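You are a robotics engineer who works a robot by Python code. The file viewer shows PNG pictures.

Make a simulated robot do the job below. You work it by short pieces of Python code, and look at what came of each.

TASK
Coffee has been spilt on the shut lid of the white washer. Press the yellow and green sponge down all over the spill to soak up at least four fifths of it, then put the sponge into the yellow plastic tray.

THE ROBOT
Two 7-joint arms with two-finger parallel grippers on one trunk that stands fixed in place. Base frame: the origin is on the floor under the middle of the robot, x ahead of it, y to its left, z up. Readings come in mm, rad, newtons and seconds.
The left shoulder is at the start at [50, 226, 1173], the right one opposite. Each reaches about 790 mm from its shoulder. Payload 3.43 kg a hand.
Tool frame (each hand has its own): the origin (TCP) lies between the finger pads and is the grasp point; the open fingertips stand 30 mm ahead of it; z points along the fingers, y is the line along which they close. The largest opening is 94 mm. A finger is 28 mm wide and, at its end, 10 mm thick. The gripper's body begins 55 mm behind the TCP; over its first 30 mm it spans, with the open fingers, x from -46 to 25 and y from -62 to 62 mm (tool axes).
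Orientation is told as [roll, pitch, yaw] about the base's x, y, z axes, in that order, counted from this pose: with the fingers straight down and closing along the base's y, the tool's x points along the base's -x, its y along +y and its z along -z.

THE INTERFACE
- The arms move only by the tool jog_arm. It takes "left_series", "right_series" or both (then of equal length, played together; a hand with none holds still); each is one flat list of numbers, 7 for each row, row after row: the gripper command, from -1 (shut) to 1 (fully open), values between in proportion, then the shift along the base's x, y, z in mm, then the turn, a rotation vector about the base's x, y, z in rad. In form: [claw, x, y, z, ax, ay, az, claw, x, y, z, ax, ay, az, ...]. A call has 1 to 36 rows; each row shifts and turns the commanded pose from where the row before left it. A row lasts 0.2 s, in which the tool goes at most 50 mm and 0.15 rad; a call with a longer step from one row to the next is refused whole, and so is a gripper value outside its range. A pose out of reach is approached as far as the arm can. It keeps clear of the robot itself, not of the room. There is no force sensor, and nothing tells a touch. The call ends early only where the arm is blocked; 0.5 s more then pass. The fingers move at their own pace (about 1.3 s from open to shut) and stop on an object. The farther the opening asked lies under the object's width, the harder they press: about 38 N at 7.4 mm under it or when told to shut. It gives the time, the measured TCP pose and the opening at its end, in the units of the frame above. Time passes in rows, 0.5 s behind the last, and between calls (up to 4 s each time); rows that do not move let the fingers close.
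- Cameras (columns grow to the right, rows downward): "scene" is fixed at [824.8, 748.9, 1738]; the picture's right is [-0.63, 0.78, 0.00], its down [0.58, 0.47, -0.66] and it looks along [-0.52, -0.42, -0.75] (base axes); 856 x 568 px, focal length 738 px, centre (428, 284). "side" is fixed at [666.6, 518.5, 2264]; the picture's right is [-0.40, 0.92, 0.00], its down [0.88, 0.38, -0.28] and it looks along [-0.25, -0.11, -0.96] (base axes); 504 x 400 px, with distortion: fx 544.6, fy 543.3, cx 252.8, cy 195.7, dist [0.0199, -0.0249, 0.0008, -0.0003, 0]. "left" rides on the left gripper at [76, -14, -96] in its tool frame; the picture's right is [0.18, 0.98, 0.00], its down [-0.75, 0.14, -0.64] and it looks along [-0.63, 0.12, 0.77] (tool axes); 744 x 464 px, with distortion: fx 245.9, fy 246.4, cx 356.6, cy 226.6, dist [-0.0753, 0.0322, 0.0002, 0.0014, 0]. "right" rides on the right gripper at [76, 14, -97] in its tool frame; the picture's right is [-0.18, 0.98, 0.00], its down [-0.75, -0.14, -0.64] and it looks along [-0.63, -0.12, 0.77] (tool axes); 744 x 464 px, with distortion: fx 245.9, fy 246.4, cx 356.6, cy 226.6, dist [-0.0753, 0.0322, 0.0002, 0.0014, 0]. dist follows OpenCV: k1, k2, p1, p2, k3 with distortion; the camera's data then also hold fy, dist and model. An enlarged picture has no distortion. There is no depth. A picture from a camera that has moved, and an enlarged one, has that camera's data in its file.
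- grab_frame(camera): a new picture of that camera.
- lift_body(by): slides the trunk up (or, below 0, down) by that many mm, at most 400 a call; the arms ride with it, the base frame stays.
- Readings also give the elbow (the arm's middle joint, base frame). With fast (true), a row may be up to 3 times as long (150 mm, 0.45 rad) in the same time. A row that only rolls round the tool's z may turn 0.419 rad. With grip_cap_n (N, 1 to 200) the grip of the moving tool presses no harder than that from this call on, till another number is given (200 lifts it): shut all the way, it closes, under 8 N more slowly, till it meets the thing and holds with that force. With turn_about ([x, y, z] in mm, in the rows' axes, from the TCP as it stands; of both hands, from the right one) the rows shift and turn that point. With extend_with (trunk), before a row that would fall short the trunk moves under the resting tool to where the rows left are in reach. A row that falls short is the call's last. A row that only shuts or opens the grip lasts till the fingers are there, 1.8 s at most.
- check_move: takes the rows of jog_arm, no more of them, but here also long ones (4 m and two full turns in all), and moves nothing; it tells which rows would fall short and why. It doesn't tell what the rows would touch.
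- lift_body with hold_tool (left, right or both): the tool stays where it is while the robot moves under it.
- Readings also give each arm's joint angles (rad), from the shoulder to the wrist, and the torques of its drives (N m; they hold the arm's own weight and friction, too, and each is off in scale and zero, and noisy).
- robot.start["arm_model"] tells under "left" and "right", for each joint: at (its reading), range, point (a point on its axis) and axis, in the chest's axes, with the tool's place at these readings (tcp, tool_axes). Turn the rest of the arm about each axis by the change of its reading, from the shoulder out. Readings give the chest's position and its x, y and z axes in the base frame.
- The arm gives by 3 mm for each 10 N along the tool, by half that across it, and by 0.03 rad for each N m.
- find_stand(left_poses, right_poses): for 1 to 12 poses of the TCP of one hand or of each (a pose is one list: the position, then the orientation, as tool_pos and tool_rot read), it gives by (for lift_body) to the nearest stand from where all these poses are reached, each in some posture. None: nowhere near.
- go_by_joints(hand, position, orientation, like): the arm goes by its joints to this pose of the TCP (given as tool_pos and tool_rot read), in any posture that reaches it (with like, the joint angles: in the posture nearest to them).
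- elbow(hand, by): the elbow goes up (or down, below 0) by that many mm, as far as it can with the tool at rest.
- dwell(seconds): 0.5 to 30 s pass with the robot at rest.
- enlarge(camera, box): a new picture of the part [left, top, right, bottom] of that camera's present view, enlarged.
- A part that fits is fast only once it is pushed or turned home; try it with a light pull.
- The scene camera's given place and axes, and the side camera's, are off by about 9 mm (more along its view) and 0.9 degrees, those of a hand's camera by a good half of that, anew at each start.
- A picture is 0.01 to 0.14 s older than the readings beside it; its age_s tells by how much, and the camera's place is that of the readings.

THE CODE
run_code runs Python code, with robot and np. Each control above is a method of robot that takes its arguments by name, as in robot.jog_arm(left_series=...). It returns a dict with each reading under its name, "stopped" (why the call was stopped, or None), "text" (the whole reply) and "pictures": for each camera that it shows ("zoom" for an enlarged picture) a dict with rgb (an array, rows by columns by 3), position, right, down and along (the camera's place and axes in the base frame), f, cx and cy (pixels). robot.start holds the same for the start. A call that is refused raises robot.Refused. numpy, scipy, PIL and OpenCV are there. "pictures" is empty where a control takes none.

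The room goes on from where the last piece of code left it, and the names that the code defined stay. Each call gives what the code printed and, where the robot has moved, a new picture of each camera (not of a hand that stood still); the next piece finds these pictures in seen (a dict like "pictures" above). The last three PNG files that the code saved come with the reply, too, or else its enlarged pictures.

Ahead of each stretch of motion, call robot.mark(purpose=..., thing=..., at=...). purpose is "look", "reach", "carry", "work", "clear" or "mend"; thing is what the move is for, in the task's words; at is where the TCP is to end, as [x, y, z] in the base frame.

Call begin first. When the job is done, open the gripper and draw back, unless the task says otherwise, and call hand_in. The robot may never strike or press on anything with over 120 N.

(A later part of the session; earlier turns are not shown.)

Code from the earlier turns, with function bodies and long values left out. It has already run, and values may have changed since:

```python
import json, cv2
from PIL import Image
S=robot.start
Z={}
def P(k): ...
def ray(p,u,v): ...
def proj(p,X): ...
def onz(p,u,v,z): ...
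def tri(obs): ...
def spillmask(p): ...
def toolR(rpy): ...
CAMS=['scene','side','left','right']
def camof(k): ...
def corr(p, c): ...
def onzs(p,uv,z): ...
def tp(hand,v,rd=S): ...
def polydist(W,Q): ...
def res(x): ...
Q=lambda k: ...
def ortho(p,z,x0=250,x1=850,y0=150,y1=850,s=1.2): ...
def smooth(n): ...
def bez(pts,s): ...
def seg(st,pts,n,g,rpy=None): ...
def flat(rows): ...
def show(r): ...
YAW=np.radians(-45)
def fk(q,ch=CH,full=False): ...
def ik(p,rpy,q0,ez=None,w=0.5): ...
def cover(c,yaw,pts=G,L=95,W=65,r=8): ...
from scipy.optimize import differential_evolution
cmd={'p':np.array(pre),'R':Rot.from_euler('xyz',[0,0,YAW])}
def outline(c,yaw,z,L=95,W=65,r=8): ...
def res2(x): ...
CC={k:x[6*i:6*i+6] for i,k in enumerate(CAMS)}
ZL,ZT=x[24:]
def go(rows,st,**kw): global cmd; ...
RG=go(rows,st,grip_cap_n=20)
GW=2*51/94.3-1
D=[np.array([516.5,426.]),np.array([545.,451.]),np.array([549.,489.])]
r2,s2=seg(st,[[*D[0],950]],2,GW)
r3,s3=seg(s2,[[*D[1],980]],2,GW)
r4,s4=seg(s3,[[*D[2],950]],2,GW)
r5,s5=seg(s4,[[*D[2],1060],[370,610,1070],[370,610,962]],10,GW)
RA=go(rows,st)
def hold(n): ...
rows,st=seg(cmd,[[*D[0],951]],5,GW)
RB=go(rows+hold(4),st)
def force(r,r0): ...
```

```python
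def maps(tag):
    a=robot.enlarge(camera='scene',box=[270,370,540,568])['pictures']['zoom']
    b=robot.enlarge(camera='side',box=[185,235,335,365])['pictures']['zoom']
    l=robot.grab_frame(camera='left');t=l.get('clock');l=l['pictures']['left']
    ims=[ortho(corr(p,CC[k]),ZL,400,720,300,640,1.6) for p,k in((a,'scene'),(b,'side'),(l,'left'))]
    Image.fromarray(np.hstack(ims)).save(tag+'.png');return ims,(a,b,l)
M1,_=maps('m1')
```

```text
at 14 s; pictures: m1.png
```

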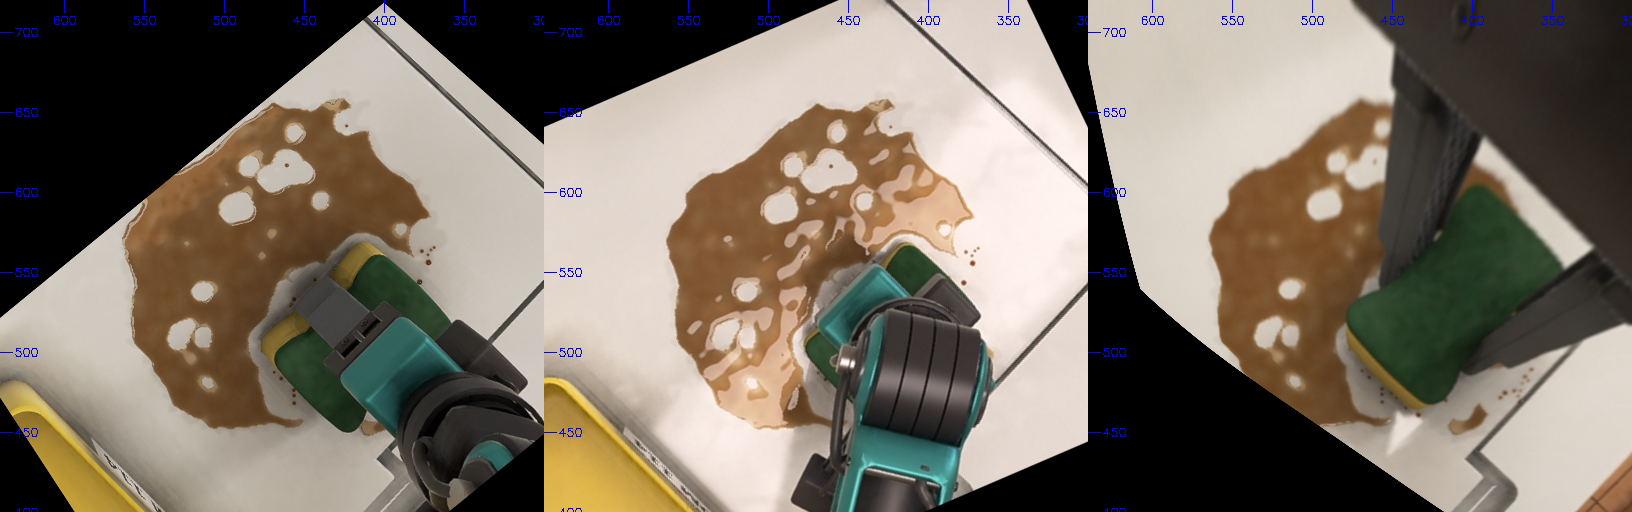

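```python
def filmpts(im,x1=720,y1=640,s=1.6):
    im=im.astype(float);r,g_,b=im[...,0],im[...,1],im[...,2]
    m=(r>60)&(r>1.22*g_)&(r>1.6*b)&(g_<0.75*r)
    i,j=np.nonzero(m);return np.stack([x1-i/s,y1-j/s],1),m
F1,m=filmpts(M1[0]);print(len(F1)/1.6**2)
d=np.linalg.norm(F1-[49,226],axis=1)
for rr in range(570,670,10):print(rr,round((d>rr).mean(),3))
qq=np.array(RB['left_joint angles'])
for q4 in (0.035,0.2,0.3,0.4,0.5,0.6,0.8):
    q=qq.copy();q[3]=q4;pts=fk(q,full=True)[2];print(q4,np.linalg.norm(pts[5]-pts[1]))
for ang in (15,25,35):
  for rad in (580,590,595,600,605):
    p=np.array([49,226])+rad*np.array([np.cos(np.radians(ang)),np.sin(np.radians(ang))])
    rows,st=seg(cmd,[[*D[0],980],[*p,985],[*p,951]],14,GW,[0,0,np.radians(ang)])
    print(ang,rad,p.round(),robot.check_move(left_series=flat(rows))['text'][:200])
```

```text
16215.234374999996
570 0.599
580 0.486
590 0.383
600 0.291
610 0.223
620 0.151
630 0.087
640 0.023
650 0.001
660 0.0
0.035 598.445821716253
0.2 598.8445481726358
0.3 597.1031998191413
0.4 593.8698068694096
0.5 589.1524577423692
0.6 582.9629532761465
0.8 566.2330594370196
15 580 [609. 376.] every row is in reach
15 590 [619. 379.] every row is in reach
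15 595 [624. 380.] every row is in reach
15 600 [629. 381.] every row is in reach
15 605 [633. 383.] left hand would fall short: row 12 (row 12: the arm is stretched; short by 6.0 mm and 0.035 rad; no clear posture reaches the last pose from here; it does with the tool turned by [0.07, -0.244, 0.0] r
25 580 [575. 471.] every row is in reach
25 590 [584. 475.] every row is in reach
25 595 [588. 477.] every row is in reach
25 600 [593. 480.] every row is in reach
25 605 [597. 482.] left hand would fall short: row 12 (row 12: the arm is stretched; short by 6.0 mm and 0.052 rad; no clear posture reaches the last pose from here; it does with the tool turned by [0.105, -0.244, 0.0] 
35 580 [524. 559.] every row is in reach
35 590 [532. 564.] every row is in reach
35 595 [536. 567.] every row is in reach
35 600 [540. 570.] every row is in reach
35 605 [545. 573.] left hand would fall short: row 12, 13, 14 (row 12: the arm is stretched; short by 5.0 mm and 0.035 rad; no clear posture reaches the last pose from here; it does with the tool turned by [0.157, -0.20
at 14 s; pictures: scene, side
```

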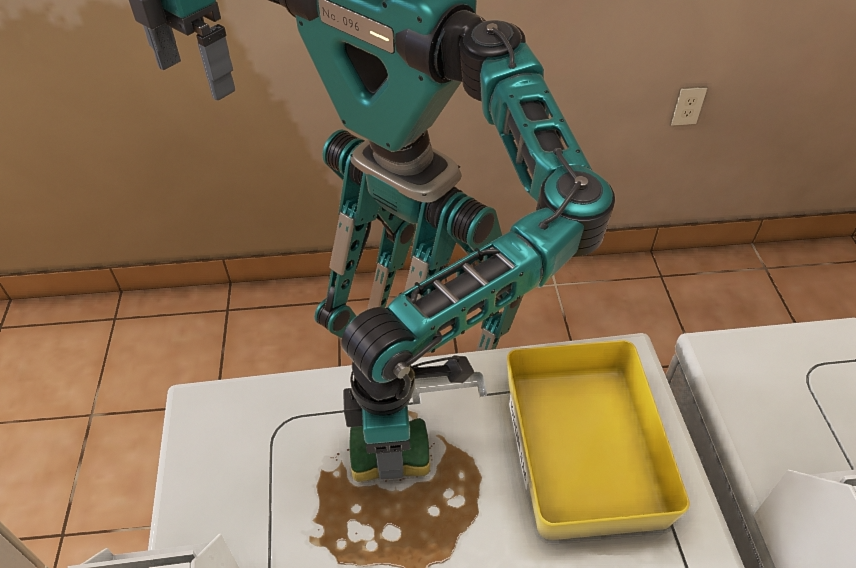

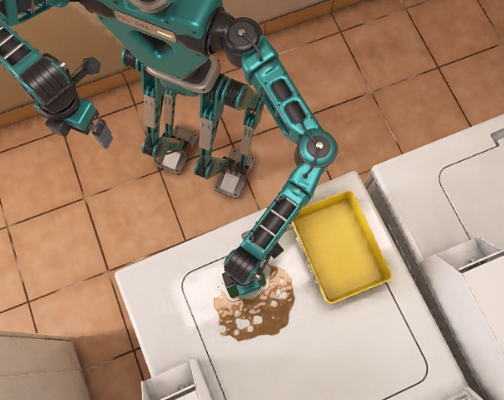

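```python
def filmpts(im,x1=720,y1=640,s=1.6):
    im=im.astype(float);r,g_,b=im[...,0],im[...,1],im[...,2]
    m=(r>60)&(r>1.17*g_)&(r>1.4*b)&(b<140)
    X=x1-np.arange(im.shape[0])[:,None]/s;Y=y1-np.arange(im.shape[1])[None]/s
    m&=((-0.707*X+0.707*Y)<75)&(X>420)
    i,j=np.nonzero(m);return np.stack([x1-i/s,y1-j/s],1),m
F1,m=filmpts(M1[0]);print(len(F1)/1.6**2)
Fs=F1[::12];Fs=Fs[~cover(D[0],YAW,Fs,100,75)]
SH=np.array([49,226.])
def pol(r,a):return SH+r*np.array([np.cos(np.radians(a)),np.sin(np.radians(a))])
def draw(im,dabs,x1=720,y1=640,s=1.6):
    im=im.copy()
    for n,(c,yw) in enumerate(dabs):
        o=outline(c,yw,0,95,60);cv2.polylines(im,[np.stack([(y1-o[:,1])*s,(x1-o[:,0])*s],1).round().astype(np.int32)],True,(0,0,255),1)
        cv2.putText(im,str(n),(int((y1-c[1])*s),int((x1-c[0])*s)),0,0.6,(255,0,0),2)
    return im
out=[]
for n in (4,5,6):
    f=lambda v:-np.any([cover(pol(r,a),np.radians(y),Fs,91,55) for r,a,y in v.reshape(-1,3)],0).mean()
    s=differential_evolution(f,[(490,598),(14,40),(0,50)]*n,seed=2,maxiter=150,popsize=10,polish=False,tol=1e-4)
    v=s.x.reshape(-1,3);v=v[np.argsort(v[:,1])];print(n,-s.fun,'\n',v.round(1))
    out.append(draw(M1[0],[(pol(r,a),np.radians(y)) for r,a,y in v]))
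Image.fromarray(np.hstack(out)).save('plan.png')
```

```text
19037.499999999996
4 0.8850012863390789 
 [[598.   19.5  37.3]
 [597.7  24.9  37.3]
 [585.   30.2  38.9]
 [528.3  33.   32.4]]
5 0.9372266529457165 
 [[595.4  18.   21.6]
 [597.7  23.   23.5]
 [593.9  28.2  29. ]
 [524.   31.7   1.2]
 [580.2  33.1  32.9]]
6 0.9639825057885258 
 [[591.6  18.3  49.6]
 [597.2  22.6  21.5]
 [595.8  27.5  25.2]
 [513.8  29.3  18.7]
 [593.7  32.5  20.9]
 [512.   34.3  41.7]]
at 14 s; pictures: plan.png
```

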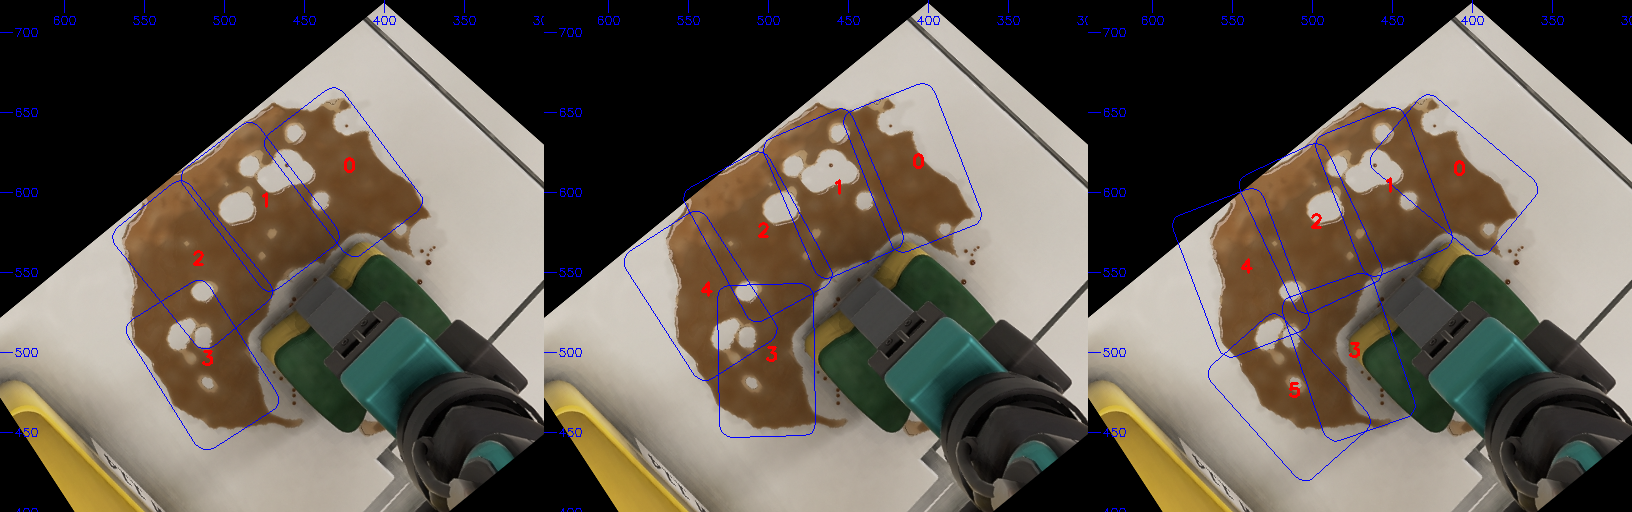

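```python
def dab(st,c,yaw,pitch=0,zp=950,n=8,zh=974,nh=5):
    p=st['p'];rpy=[0,np.radians(pitch),np.radians(yaw)]
    r0,s=seg(st,[[p[0],p[1],968]],3,GW)
    r1,s=seg(s,[[p[0],p[1],zh+3],[*c,zh+3],[*c,964]],n,GW,rpy)
    r2,s=seg(s,[[*c,zp]],7,GW)
    return r0+r1+r2+hold(nh),s
c=pol(595,18.4);print(c)
rows,st=dab(cmd,c,25,-2,n=14)
print(len(rows),np.abs(np.array(rows)).max(0),robot.check_move(left_series=flat(rows))['text'])
robot.mark(purpose='work',thing='press the sponge on the coffee spill',at=[*map(float,c),950])
RC=go(rows,st)
M2,_=maps('m2')
```

```text
[613.581 413.811]
29 [ 0.082 11.261  1.414  8.5    0.001  0.004  0.136] every row is in reach
stopped None t 20.1 pos [613.4, 414.2, 954.2] rot [-0.002, -0.038, 0.438] w 52.5 
 tq [10.34, -0.65, 2.39, 0.89, 0.2, 0.09, -0.01] q [1.466, 0.574, -1.367, 0.522, 1.388, -1.531, 0.379] elbow [314.5, 375.1, 1150.5] chest [-0.9, -1.0, 1169.9] 
 meas-cmd [-0.181  0.389  4.2  ]
at 20 s; pictures: scene, left, side, m2.png
```

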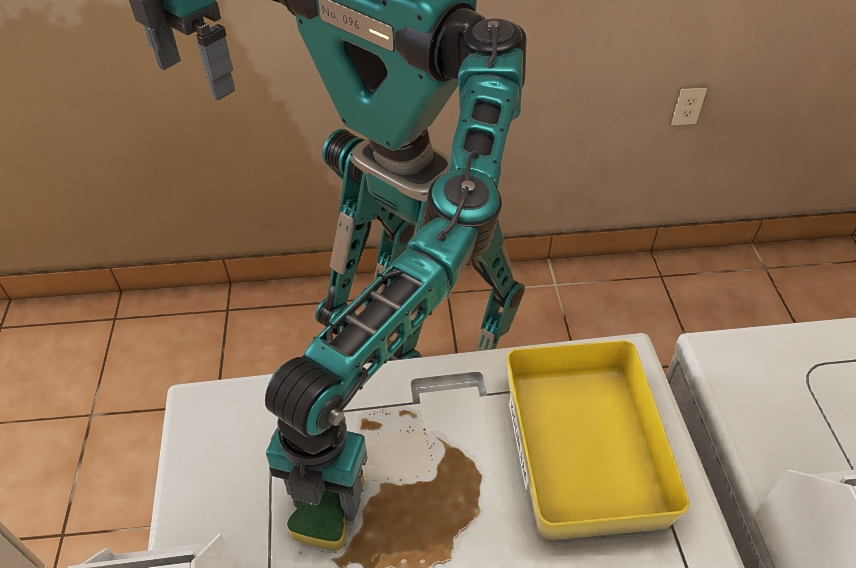

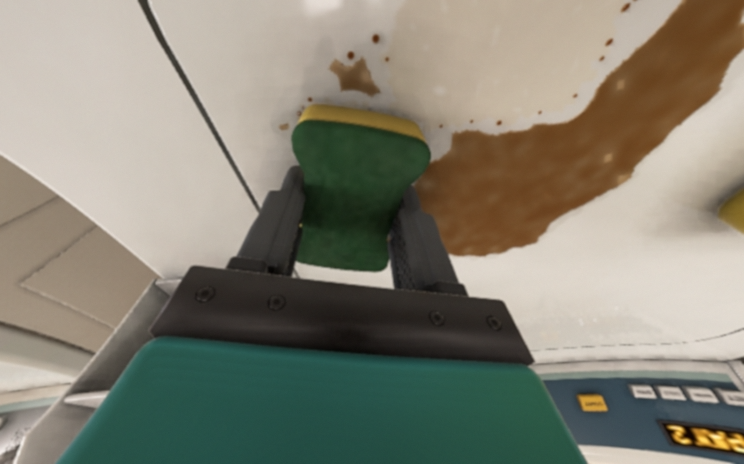

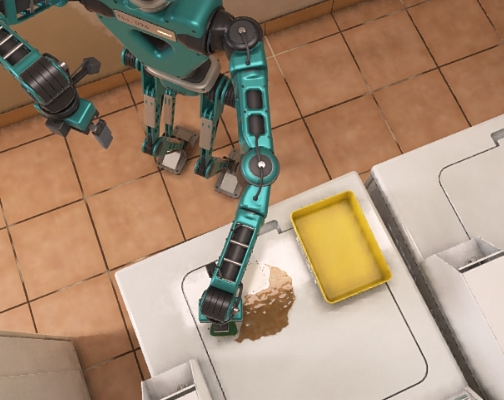

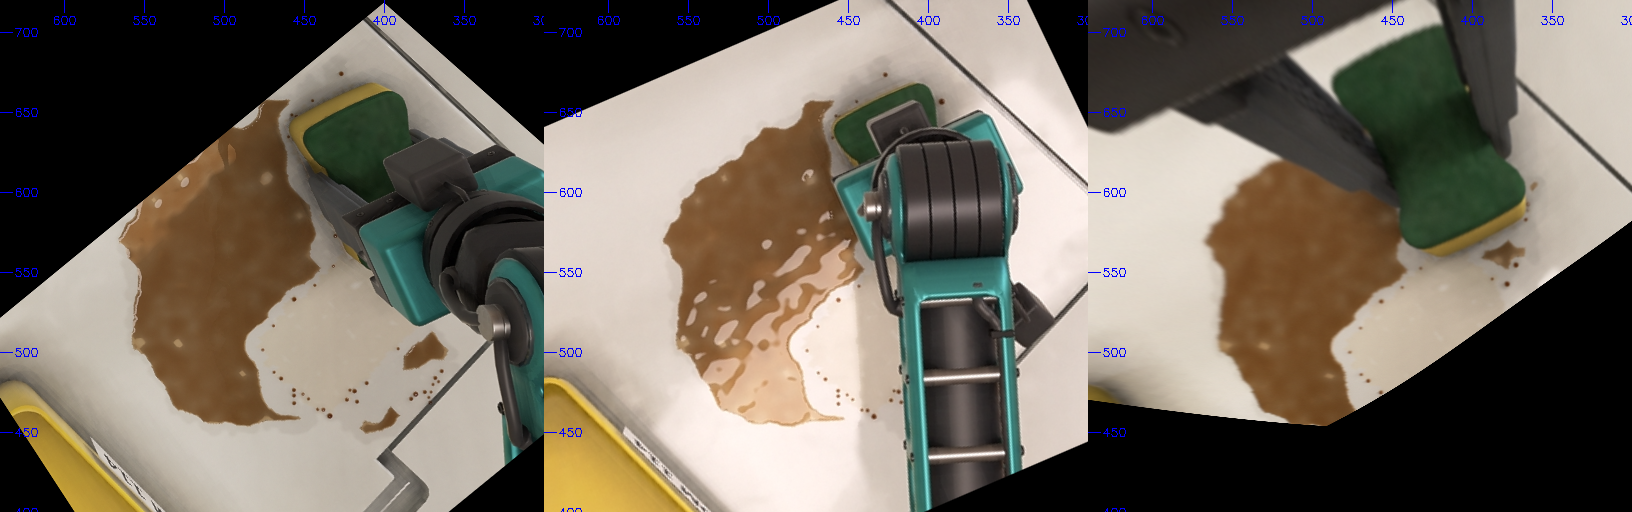

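```python
F2,m=filmpts(M2[0]);print(len(F2)/1.6**2)
c=pol(599,23.9);print(c)
rows,st=dab(cmd,c,25,-3,n=6)
print(len(rows),robot.check_move(left_series=flat(rows))['text'])
robot.mark(purpose='work',thing='press the sponge on the coffee spill',at=[*map(float,c),950])
RD=go(rows,st)
M3,_=maps('m3')
```

```text
16428.124999999996
[596.638 468.68 ]
21 every row is in reach
stopped None t 24.4 pos [596.9, 468.6, 953.7] rot [0.0, -0.055, 0.439] w 52.5 
 tq [10.16, -0.29, 2.7, 0.92, 0.21, 0.05, -0.01] q [1.456, 0.656, -1.33, 0.501, 1.363, -1.518, 0.271] elbow [301.0, 397.7, 1145.8] chest [-0.8, -1.0, 1169.9] 
 meas-cmd [ 0.262 -0.08   3.7  ]
at 24 s; pictures: scene, left, side, m3.png
```

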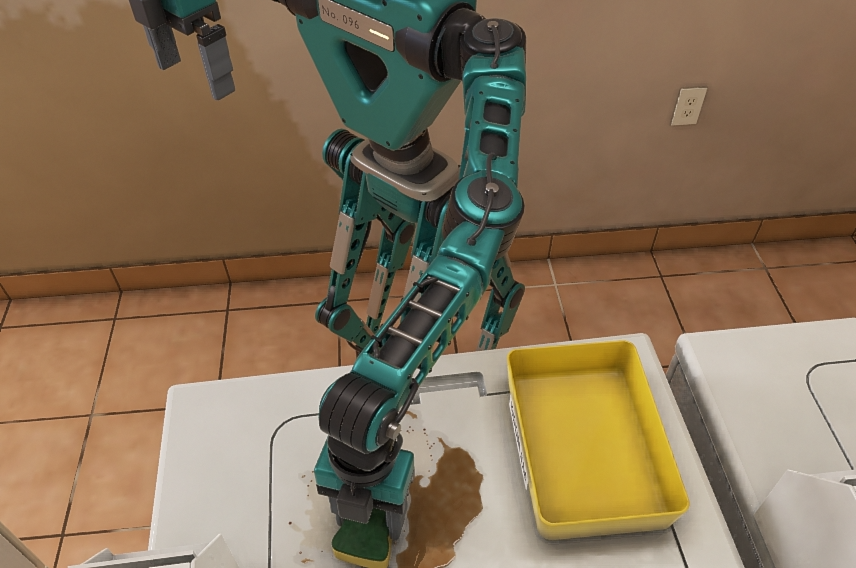

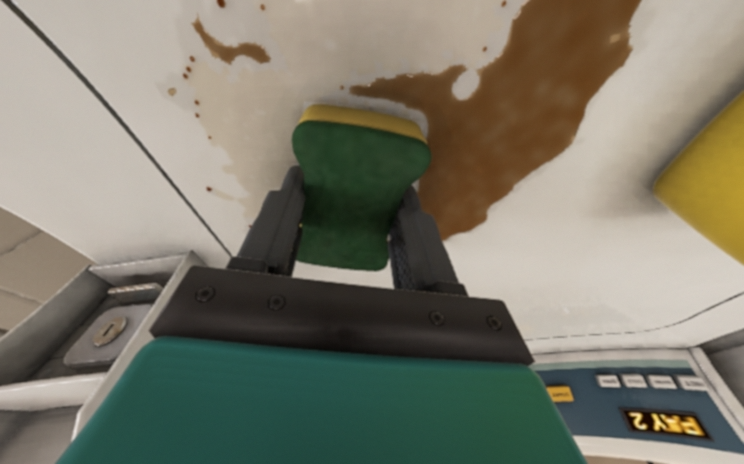

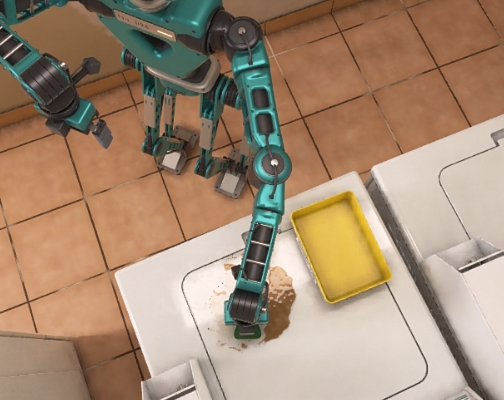

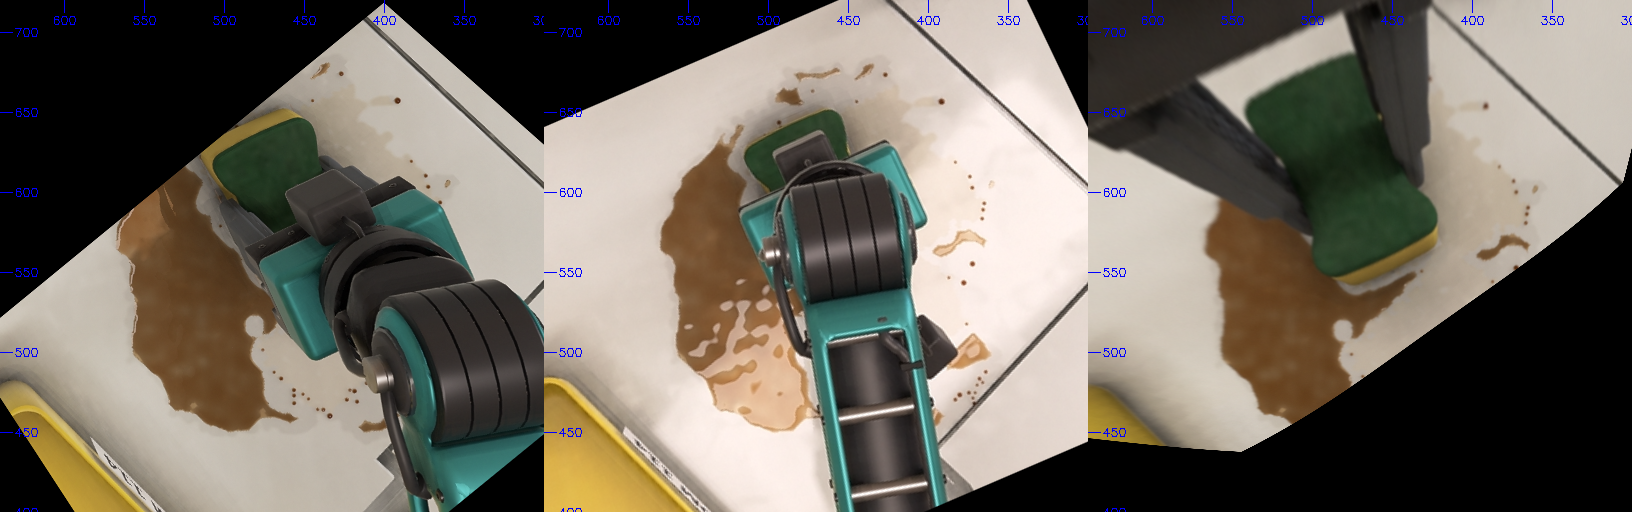

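```python
c=pol(602,29.4);print(c)
rows,st=dab(cmd,c,27,-3.5,zp=949.5,n=6)
print(len(rows),robot.check_move(left_series=flat(rows))['text'])
robot.mark(purpose='work',thing='press the sponge on the coffee spill',at=[*map(float,c),949.5])
RE=go(rows,st)
M4,_=maps('m4')
```

```text
[573.471 521.524]
21 every row is in reach
stopped None t 28.7 pos [574.3, 520.2, 952.4] rot [-0.001, -0.065, 0.466] w 52.5 
 tq [9.03, -0.18, 2.04, 0.68, 0.12, -0.05, 0.0] q [1.463, 0.74, -1.368, 0.468, 1.407, -1.496, 0.188] elbow [285.6, 416.6, 1149.2] chest [-0.9, -1.1, 1169.4] 
 meas-cmd [ 0.829 -1.324  2.9  ]
at 29 s; pictures: scene, left, side, m4.png
```

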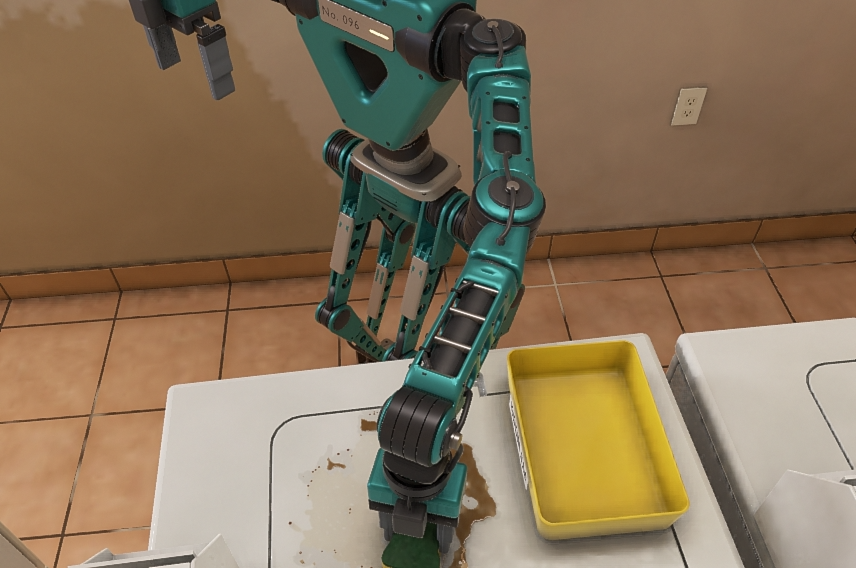

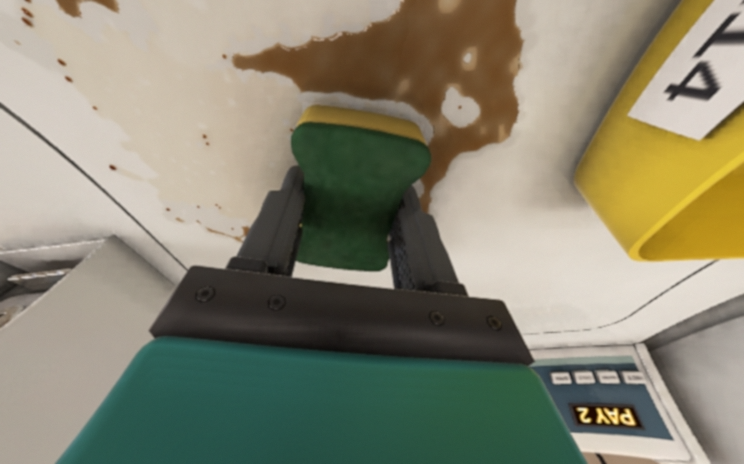

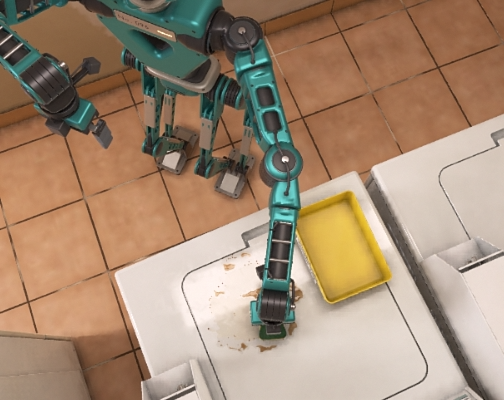

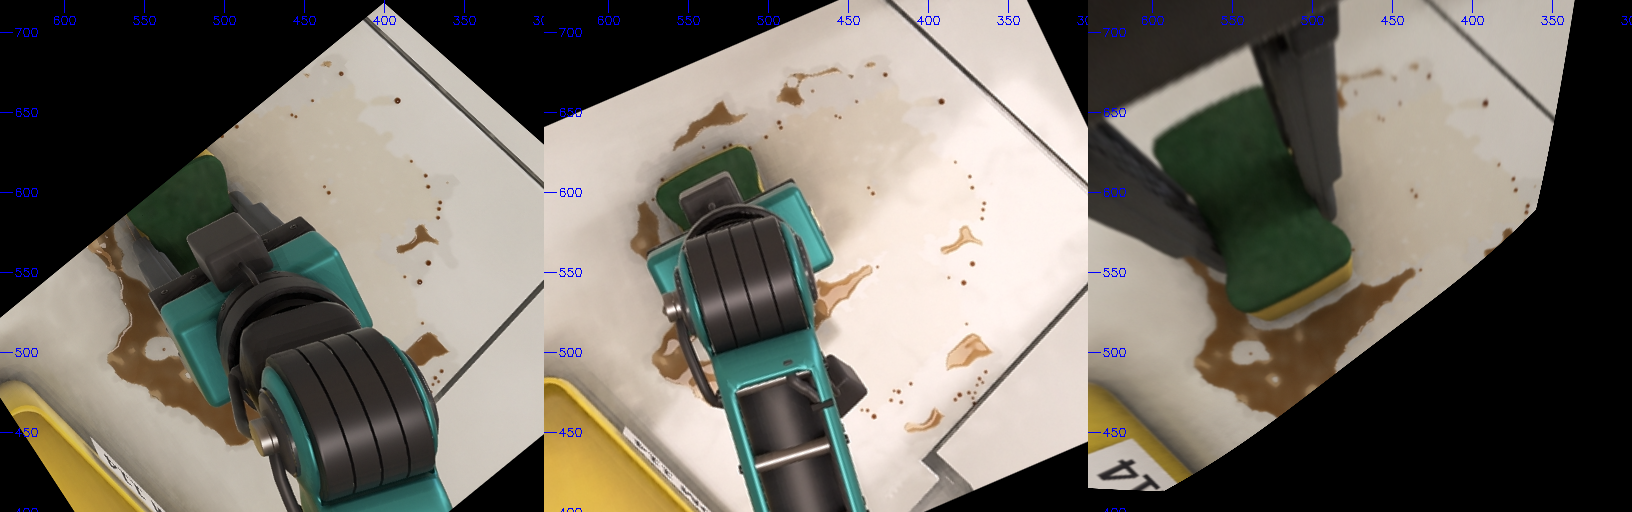

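```python
ms=[filmpts(im)[1] for im in M4];m3=filmpts(M3[0])[1]
X,Y=np.meshgrid(720-np.arange(ms[0].shape[0])/1.6,640-np.arange(ms[0].shape[1])/1.6,indexing='ij')
U=ms[0]|ms[2]|(ms[1]&(X>555))|(m3&(X<500)&(Y>450))
F4=np.stack([X[U],Y[U]],1);print(len(F4)/2.56)
Fs=F4[::6];Fs=Fs[~cover(cmd['p'][:2],np.radians(27),Fs,97,68)]
base=np.full_like(M4[0],220);base[U]=(120,70,30)
def trayd(c):return (c[0]-494)*0.695-(c[1]-632)*0.72
out=[]
for n in (2,3):
    f=lambda v:-np.any([cover(pol(r,a),np.radians(y),Fs,90,54) for r,a,y in v.reshape(-1,3)],0).mean()+0.01*sum(max(0,62-trayd(pol(r,a))) for r,a,y in v.reshape(-1,3))
    s=differential_evolution(f,[(470,602),(20,40),(-45,50)]*n,seed=2,maxiter=150,popsize=12,polish=False,tol=1e-4)
    v=s.x.reshape(-1,3);v=v[np.argsort(-v[:,1])];print(n,-s.fun,'\n',v.round(1),[pol(r,a).round() for r,a,y in v])
    out.append(draw(base,[(pol(r,a),np.radians(y)) for r,a,y in v]))
Image.fromarray(np.hstack(out)).save('plan.png')
```

```text
9165.234375
2 0.727917121046892 
 [[553.2  35.2  48.4]
 [512.9  30.6   0.4]] [array([501., 545.]), array([491., 487.])]
3 0.8366957470010905 
 [[598.4  35.2  31.4]
 [515.5  34.3  48.4]
 [533.7  27.4 -41.5]] [array([538., 571.]), array([475., 516.]), array([523., 472.])]
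at 29 s; pictures: plan.png
```

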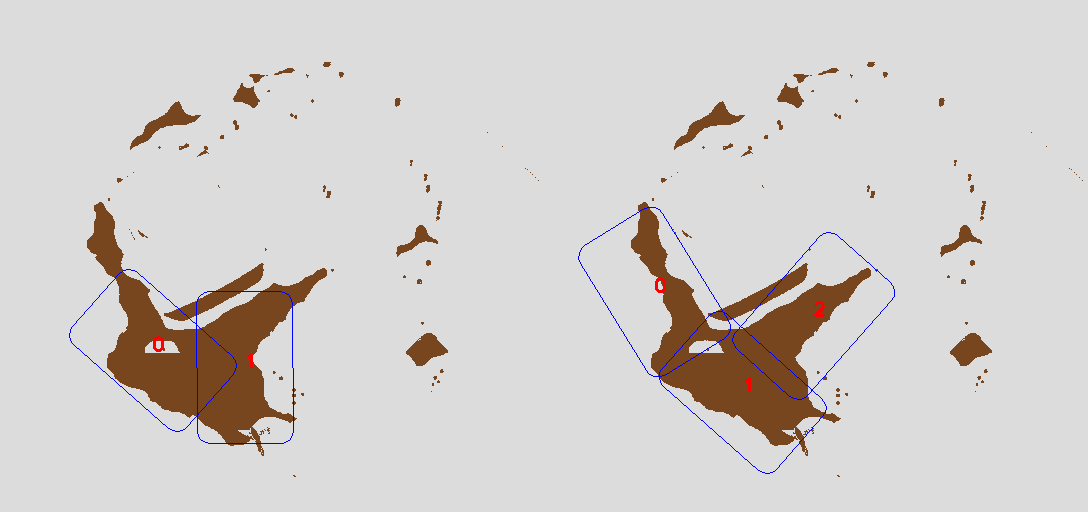

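```python
c=np.array([541.,567.])
rows,st=dab(cmd,c,27,-2.5,zp=950,n=6,nh=4)
print(len(rows),robot.check_move(left_series=flat(rows))['text'])
robot.mark(purpose='work',thing='press the sponge on the coffee spill',at=[*map(float,c),950])
RF=go(rows,st)
M5,_=maps('m5')
c=np.array([478.,517.])
rows,st=dab(cmd,c,42,0,zp=950,n=7,nh=4)
chk=robot.check_move(left_series=flat(rows))['text'];print(len(rows),chk)
if RF['stopped'] is None and 'every row' in chk:
    robot.mark(purpose='work',thing='press the sponge on the coffee spill',at=[*map(float,c),950])
    RH=go(rows,st)
    M6,_=maps('m6')
```

```text
20 every row is in reach
stopped None t 32.8 pos [541.6, 566.8, 953.1] rot [-0.002, -0.047, 0.47] w 52.5 
 tq [8.37, -0.28, 2.34, 0.94, 0.15, -0.08, -0.04] q [1.447, 0.836, -1.33, 0.469, 1.4, -1.517, 0.094] elbow [268.6, 438.5, 1148.4] chest [-0.8, -1.1, 1169.4] 
 meas-cmd [ 0.6 -0.2  3.1]
21 every row is in reach
stopped None t 37.1 pos [477.5, 517.0, 952.6] rot [-0.005, -0.006, 0.73] w 52.5 
 tq [6.81, 0.24, 3.68, 0.43, 0.11, 0.09, -0.03] q [1.419, 1.18, -1.424, 1.189, 1.517, -1.546, 0.735] elbow [181.8, 501.5, 1149.8] chest [-0.6, -0.3, 1165.7] 
 meas-cmd [-0.5  0.   2.6]
at 37 s; pictures: scene, left, side, m5.png, m6.png
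```

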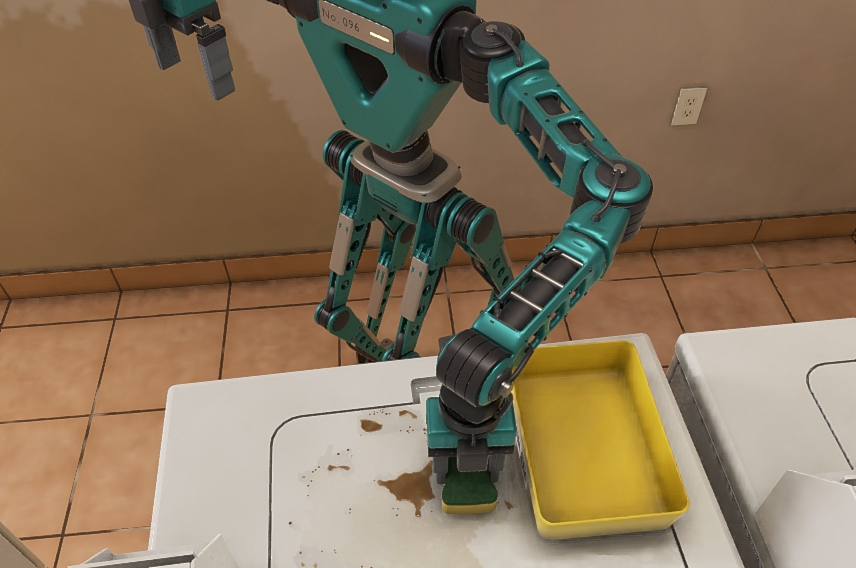

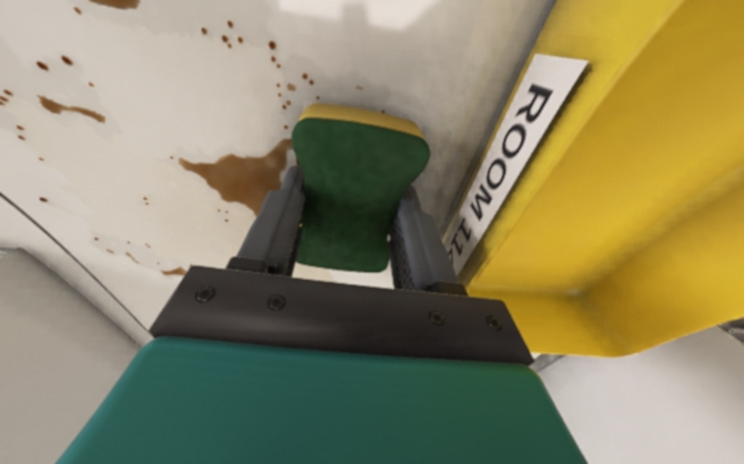

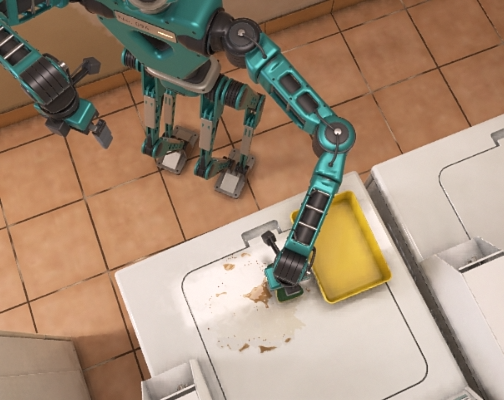

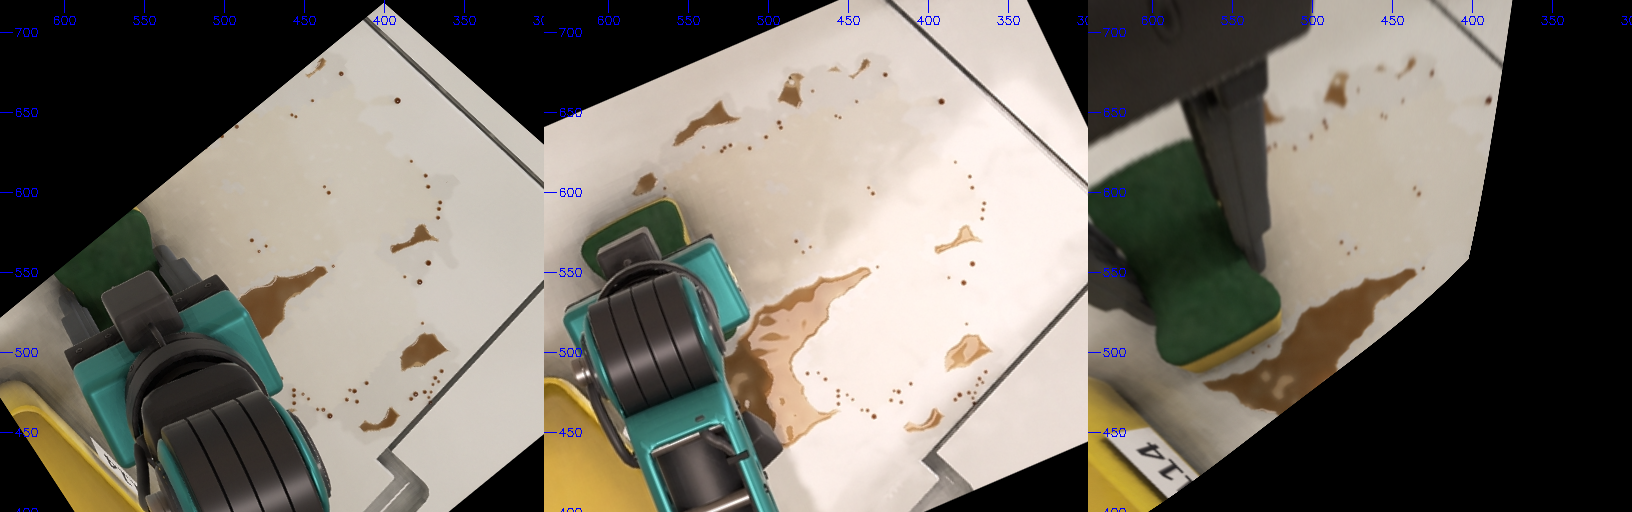

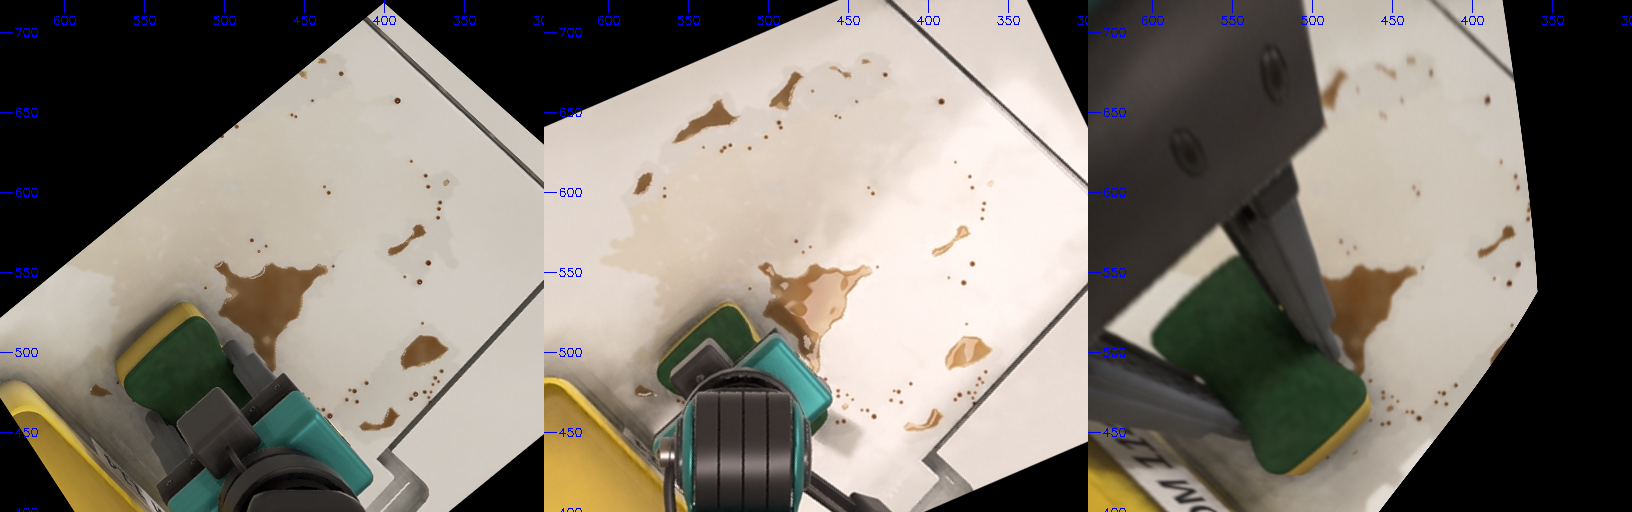

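```python
c=np.array([528.,470.])
rows,st=dab(cmd,c,0,0,zp=950,n=9,nh=4)
print(len(rows),robot.check_move(left_series=flat(rows))['text'])
robot.mark(purpose='work',thing='press the sponge on the coffee spill',at=[*map(float,c),950])
RI=go(rows,st)
c=np.array([484.,391.])
rows,st=dab(cmd,c,-33,0,zp=950,n=8,nh=4)
chk=robot.check_move(left_series=flat(rows))['text'];print(len(rows),chk)
if RI['stopped'] is None and 'every row' in chk:
    robot.mark(purpose='work',thing='press the sponge on the coffee spill',at=[*map(float,c),950])
    RJ=go(rows,st)
    M7,pp=maps('m7')
    Z['end_side']=robot.enlarge(camera='side',box=[190,245,330,365])
```

```text
23 every row is in reach
stopped None t 41.8 pos [528.2, 470.4, 953.4] rot [-0.004, -0.004, 0.002] w 52.5 
 tq [8.21, -0.38, 3.79, 0.49, 0.07, 0.11, -0.03] q [1.445, 0.983, -1.433, 1.042, 1.497, -1.56, 0.056] elbow [234.5, 468.0, 1146.8] chest [0.3, -0.4, 1167.0] 
 meas-cmd [0.2 0.4 3.4]
22 every row is in reach
stopped None t 46.3 pos [484.3, 391.0, 954.3] rot [0.001, -0.005, -0.574] w 52.5 
 tq [7.39, 0.14, 4.18, 0.57, 0.05, 0.13, -0.01] q [1.389, 1.093, -1.414, 1.492, 1.489, -1.559, -0.18] elbow [204.4, 489.8, 1148.0] chest [0.2, -1.1, 1172.6] 
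 meas-cmd [0.3 0.  4.3]
at 46 s; pictures: scene, left, side, m7.png
```

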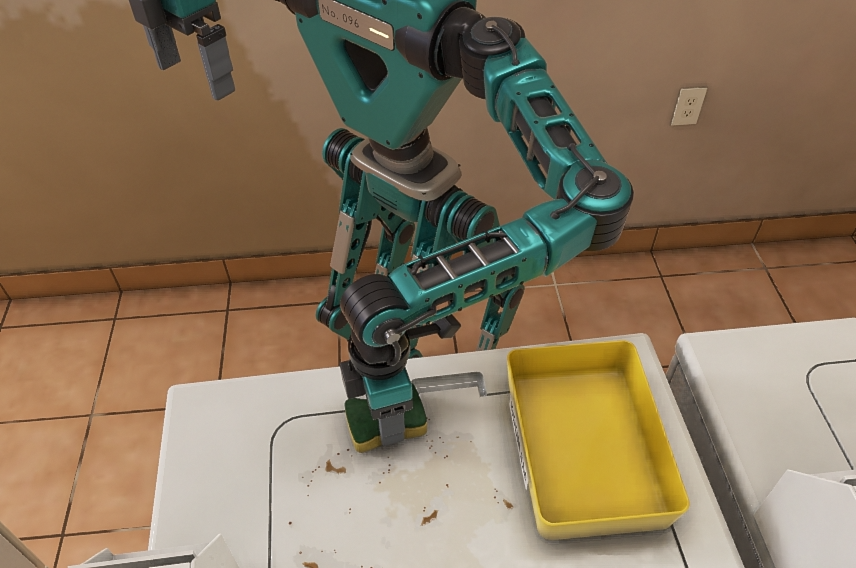

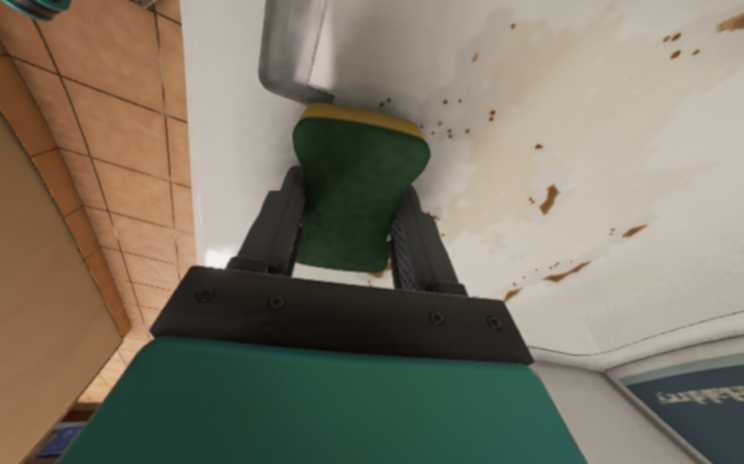

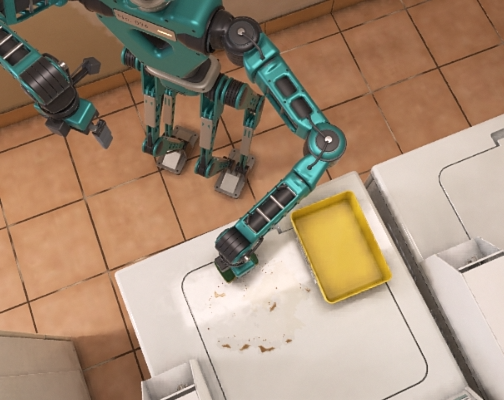

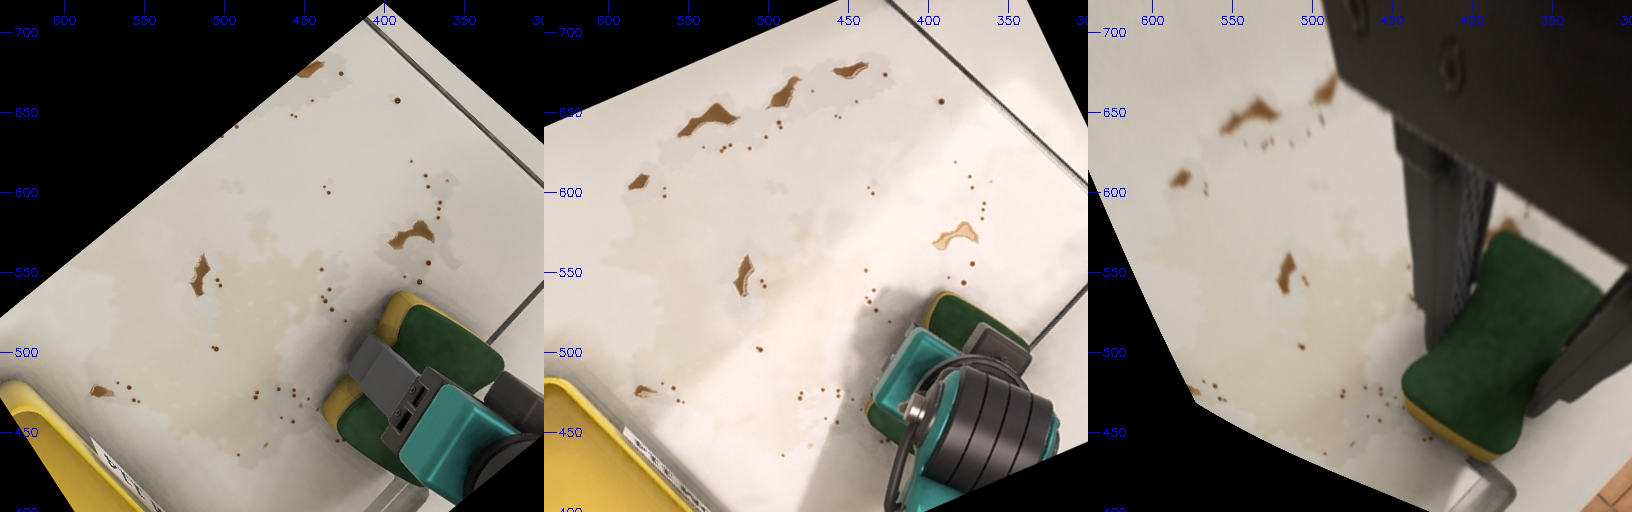

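```python
im=M7[1].astype(float);r_,g_,b_=im[...,0],im[...,1],im[...,2]
m=(r_>60)&(r_>1.12*g_)&(r_>1.3*b_)&((-0.707*X+0.707*Y)<78)&(X>425)&~cover(np.array([484,391]),np.radians(-33),np.stack([X.ravel(),Y.ravel()],1),125,85).reshape(X.shape)
n,l,stt,ce=cv2.connectedComponentsWithStats(m.astype(np.uint8))
A=stt[1:,4]/2.56;print('left mm2',A.sum(),'blobs',np.sort(A[A>25]).round(),'drops',(A<=25).sum(),'film after first dab',len(F1)/2.56)
SPc={k:corr(S['pictures'][k],CC[k]) for k in CAMS}
T=[tri([(Q('tray_scene'),*a),(SPc['side'],*b)]+([(Q('tray_left'),*c)] if c else []))[0] for a,b,c in [((220,64),(293,208),None),((517,38),(352,190),(487,35)),((655,445),(391,279),(540,352)),((305,484),(328,304),None)]]
print(np.array(T),np.mean(T,0))
for tc in ([355,608],[375,627]):
    r0,s=seg(cmd,[[484,391,1050],[470,440,1062],[*tc,1075],[*tc,1030]],14,GW,[0,0,YAW])
    r1,s=seg(s,[[*tc,959]],7,GW)
    r2,s2=seg(s,[[*tc,1090]],7,1)
    print(tc,robot.check_move(left_series=flat(r0+r1+r2))['text'])
    W=cmd['p']+np.cumsum(np.array(r0)[:,1:4],0);print(np.c_[W,[trayd(w) for w in W]].round())
```

```text
left mm2 1430.859375 blobs [ 83.  87. 130. 174. 187. 207. 310.] drops 72 film after first dab 19037.5
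[[310.2 463.8 950.6]
 [213.4 584.7 975.4]
 [379.6 748.  973.9]
 [494.2 632.5 967.2]] [349.35  607.25  966.775]
[355, 608] every row is in reach
[[ 484.  391.  954.  167.]
 [ 484.  392.  966.  166.]
 [ 483.  394.  985.  163.]
 [ 479.  403. 1009.  154.]
 [ 469.  422. 1031.  134.]
 [ 455.  449. 1045.  104.]
 [ 437.  480. 1054.   70.]
 [ 418.  510. 1058.   35.]
 [ 400.  540. 1058.    1.]
 [ 383.  565. 1056.  -29.]
 [ 369.  587. 1051.  -54.]
 [ 360.  601. 1043.  -71.]
 [ 355.  607. 1034.  -79.]
 [ 355.  608. 1030.  -79.]]
[375, 627] every row is in reach
[[ 484.  391.  954.  167.]
 [ 484.  392.  966.  166.]
 [ 483.  394.  986.  163.]
 [ 479.  404. 1010.  154.]
 [ 471.  425. 1032.  133.]
 [ 458.  454. 1046.  103.]
 [ 443.  487. 1054.   69.]
 [ 427.  520. 1058.   34.]
 [ 412.  552. 1058.    1.]
 [ 398.  580. 1056.  -29.]
 [ 387.  603. 1051.  -54.]
 [ 379.  619. 1043.  -71.]
 [ 375.  626. 1034.  -78.]
 [ 375.  627. 1030.  -79.]]
at 46 s; pictures: scene, side
```

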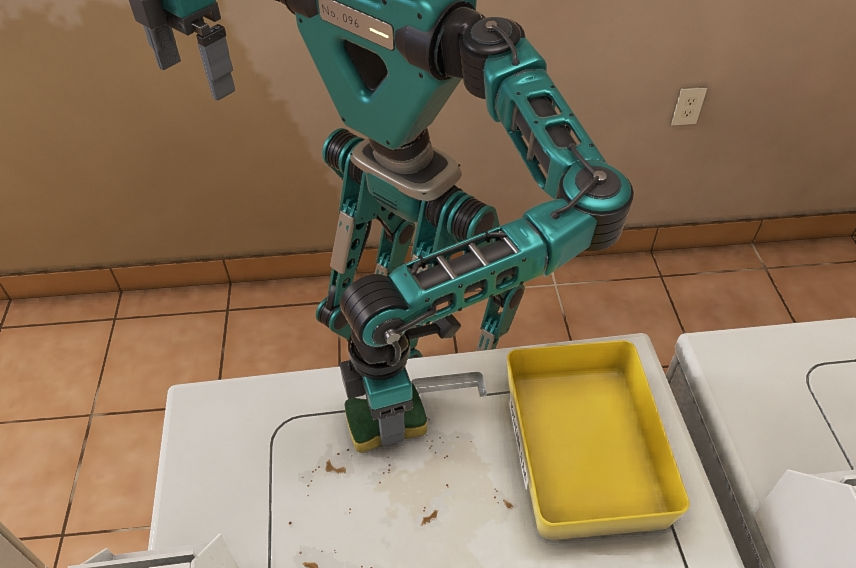

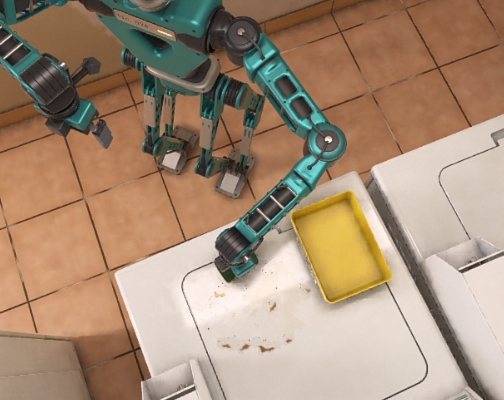

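```python
tc=[362,617]
r0,s=seg(cmd,[[484,391,1050],[470,440,1070],[*tc,1100],[*tc,1060],[*tc,958.5]],22,GW,[0,0,YAW])
W=cmd['p']+np.cumsum(np.array(r0)[:,1:4],0);print(np.c_[W,[trayd(w) for w in W]].round())
# sponge's underside is 44 mm under the TCP, rim at z 975; its ends reach 50 mm from the TCP
ok=all(w[2]-44>990 for w in W if abs(trayd(w))<58)
chk=robot.check_move(left_series=flat(r0))['text'];print(ok,chk)
if ok and 'every row' in chk:
    robot.mark(purpose='carry',thing='sponge into the yellow plastic tray',at=[*tc,958.5])
    RK=go(r0,s)
    Z['t_scene']=robot.enlarge(camera='scene',box=[490,330,710,550])
    M8,pp=maps('m8')
```

```text
[[ 484.  391.  952.  167.]
 [ 484.  391.  958.  166.]
 [ 484.  392.  968.  166.]
 [ 483.  394.  981.  164.]
 [ 481.  398.  998.  159.]
 [ 477.  407. 1015.  150.]
 [ 470.  422. 1031.  135.]
 [ 461.  441. 1045.  115.]
 [ 450.  462. 1055.   91.]
 [ 437.  486. 1062.   65.]
 [ 423.  511. 1067.   38.]
 [ 410.  535. 1068.   11.]
 [ 396.  559. 1066.  -16.]
 [ 383.  582. 1059.  -41.]
 [ 372.  600. 1045.  -61.]
 [ 366.  610. 1026.  -73.]
 [ 363.  615. 1007.  -79.]
 [ 362.  616.  990.  -80.]
 [ 362.  617.  977.  -81.]
 [ 362.  617.  967.  -81.]
 [ 362.  617.  961.  -81.]
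 [ 362.  617.  958.  -81.]]
True every row is in reach
stopped None t 51.1 pos [362.2, 618.1, 959.9] rot [0.002, -0.001, -0.78] w 52.2 
 tq [4.03, 1.64, 4.42, 0.34, 0.28, 0.2, -0.03] q [1.307, 1.532, -1.37, 1.295, 1.578, -1.504, -1.018] elbow [79.3, 530.1, 1168.9] chest [0.4, -1.0, 1172.7] 
 meas-cmd [0.2 1.1 1.4]
at 51 s; pictures: scene, left, side, m8.png
```

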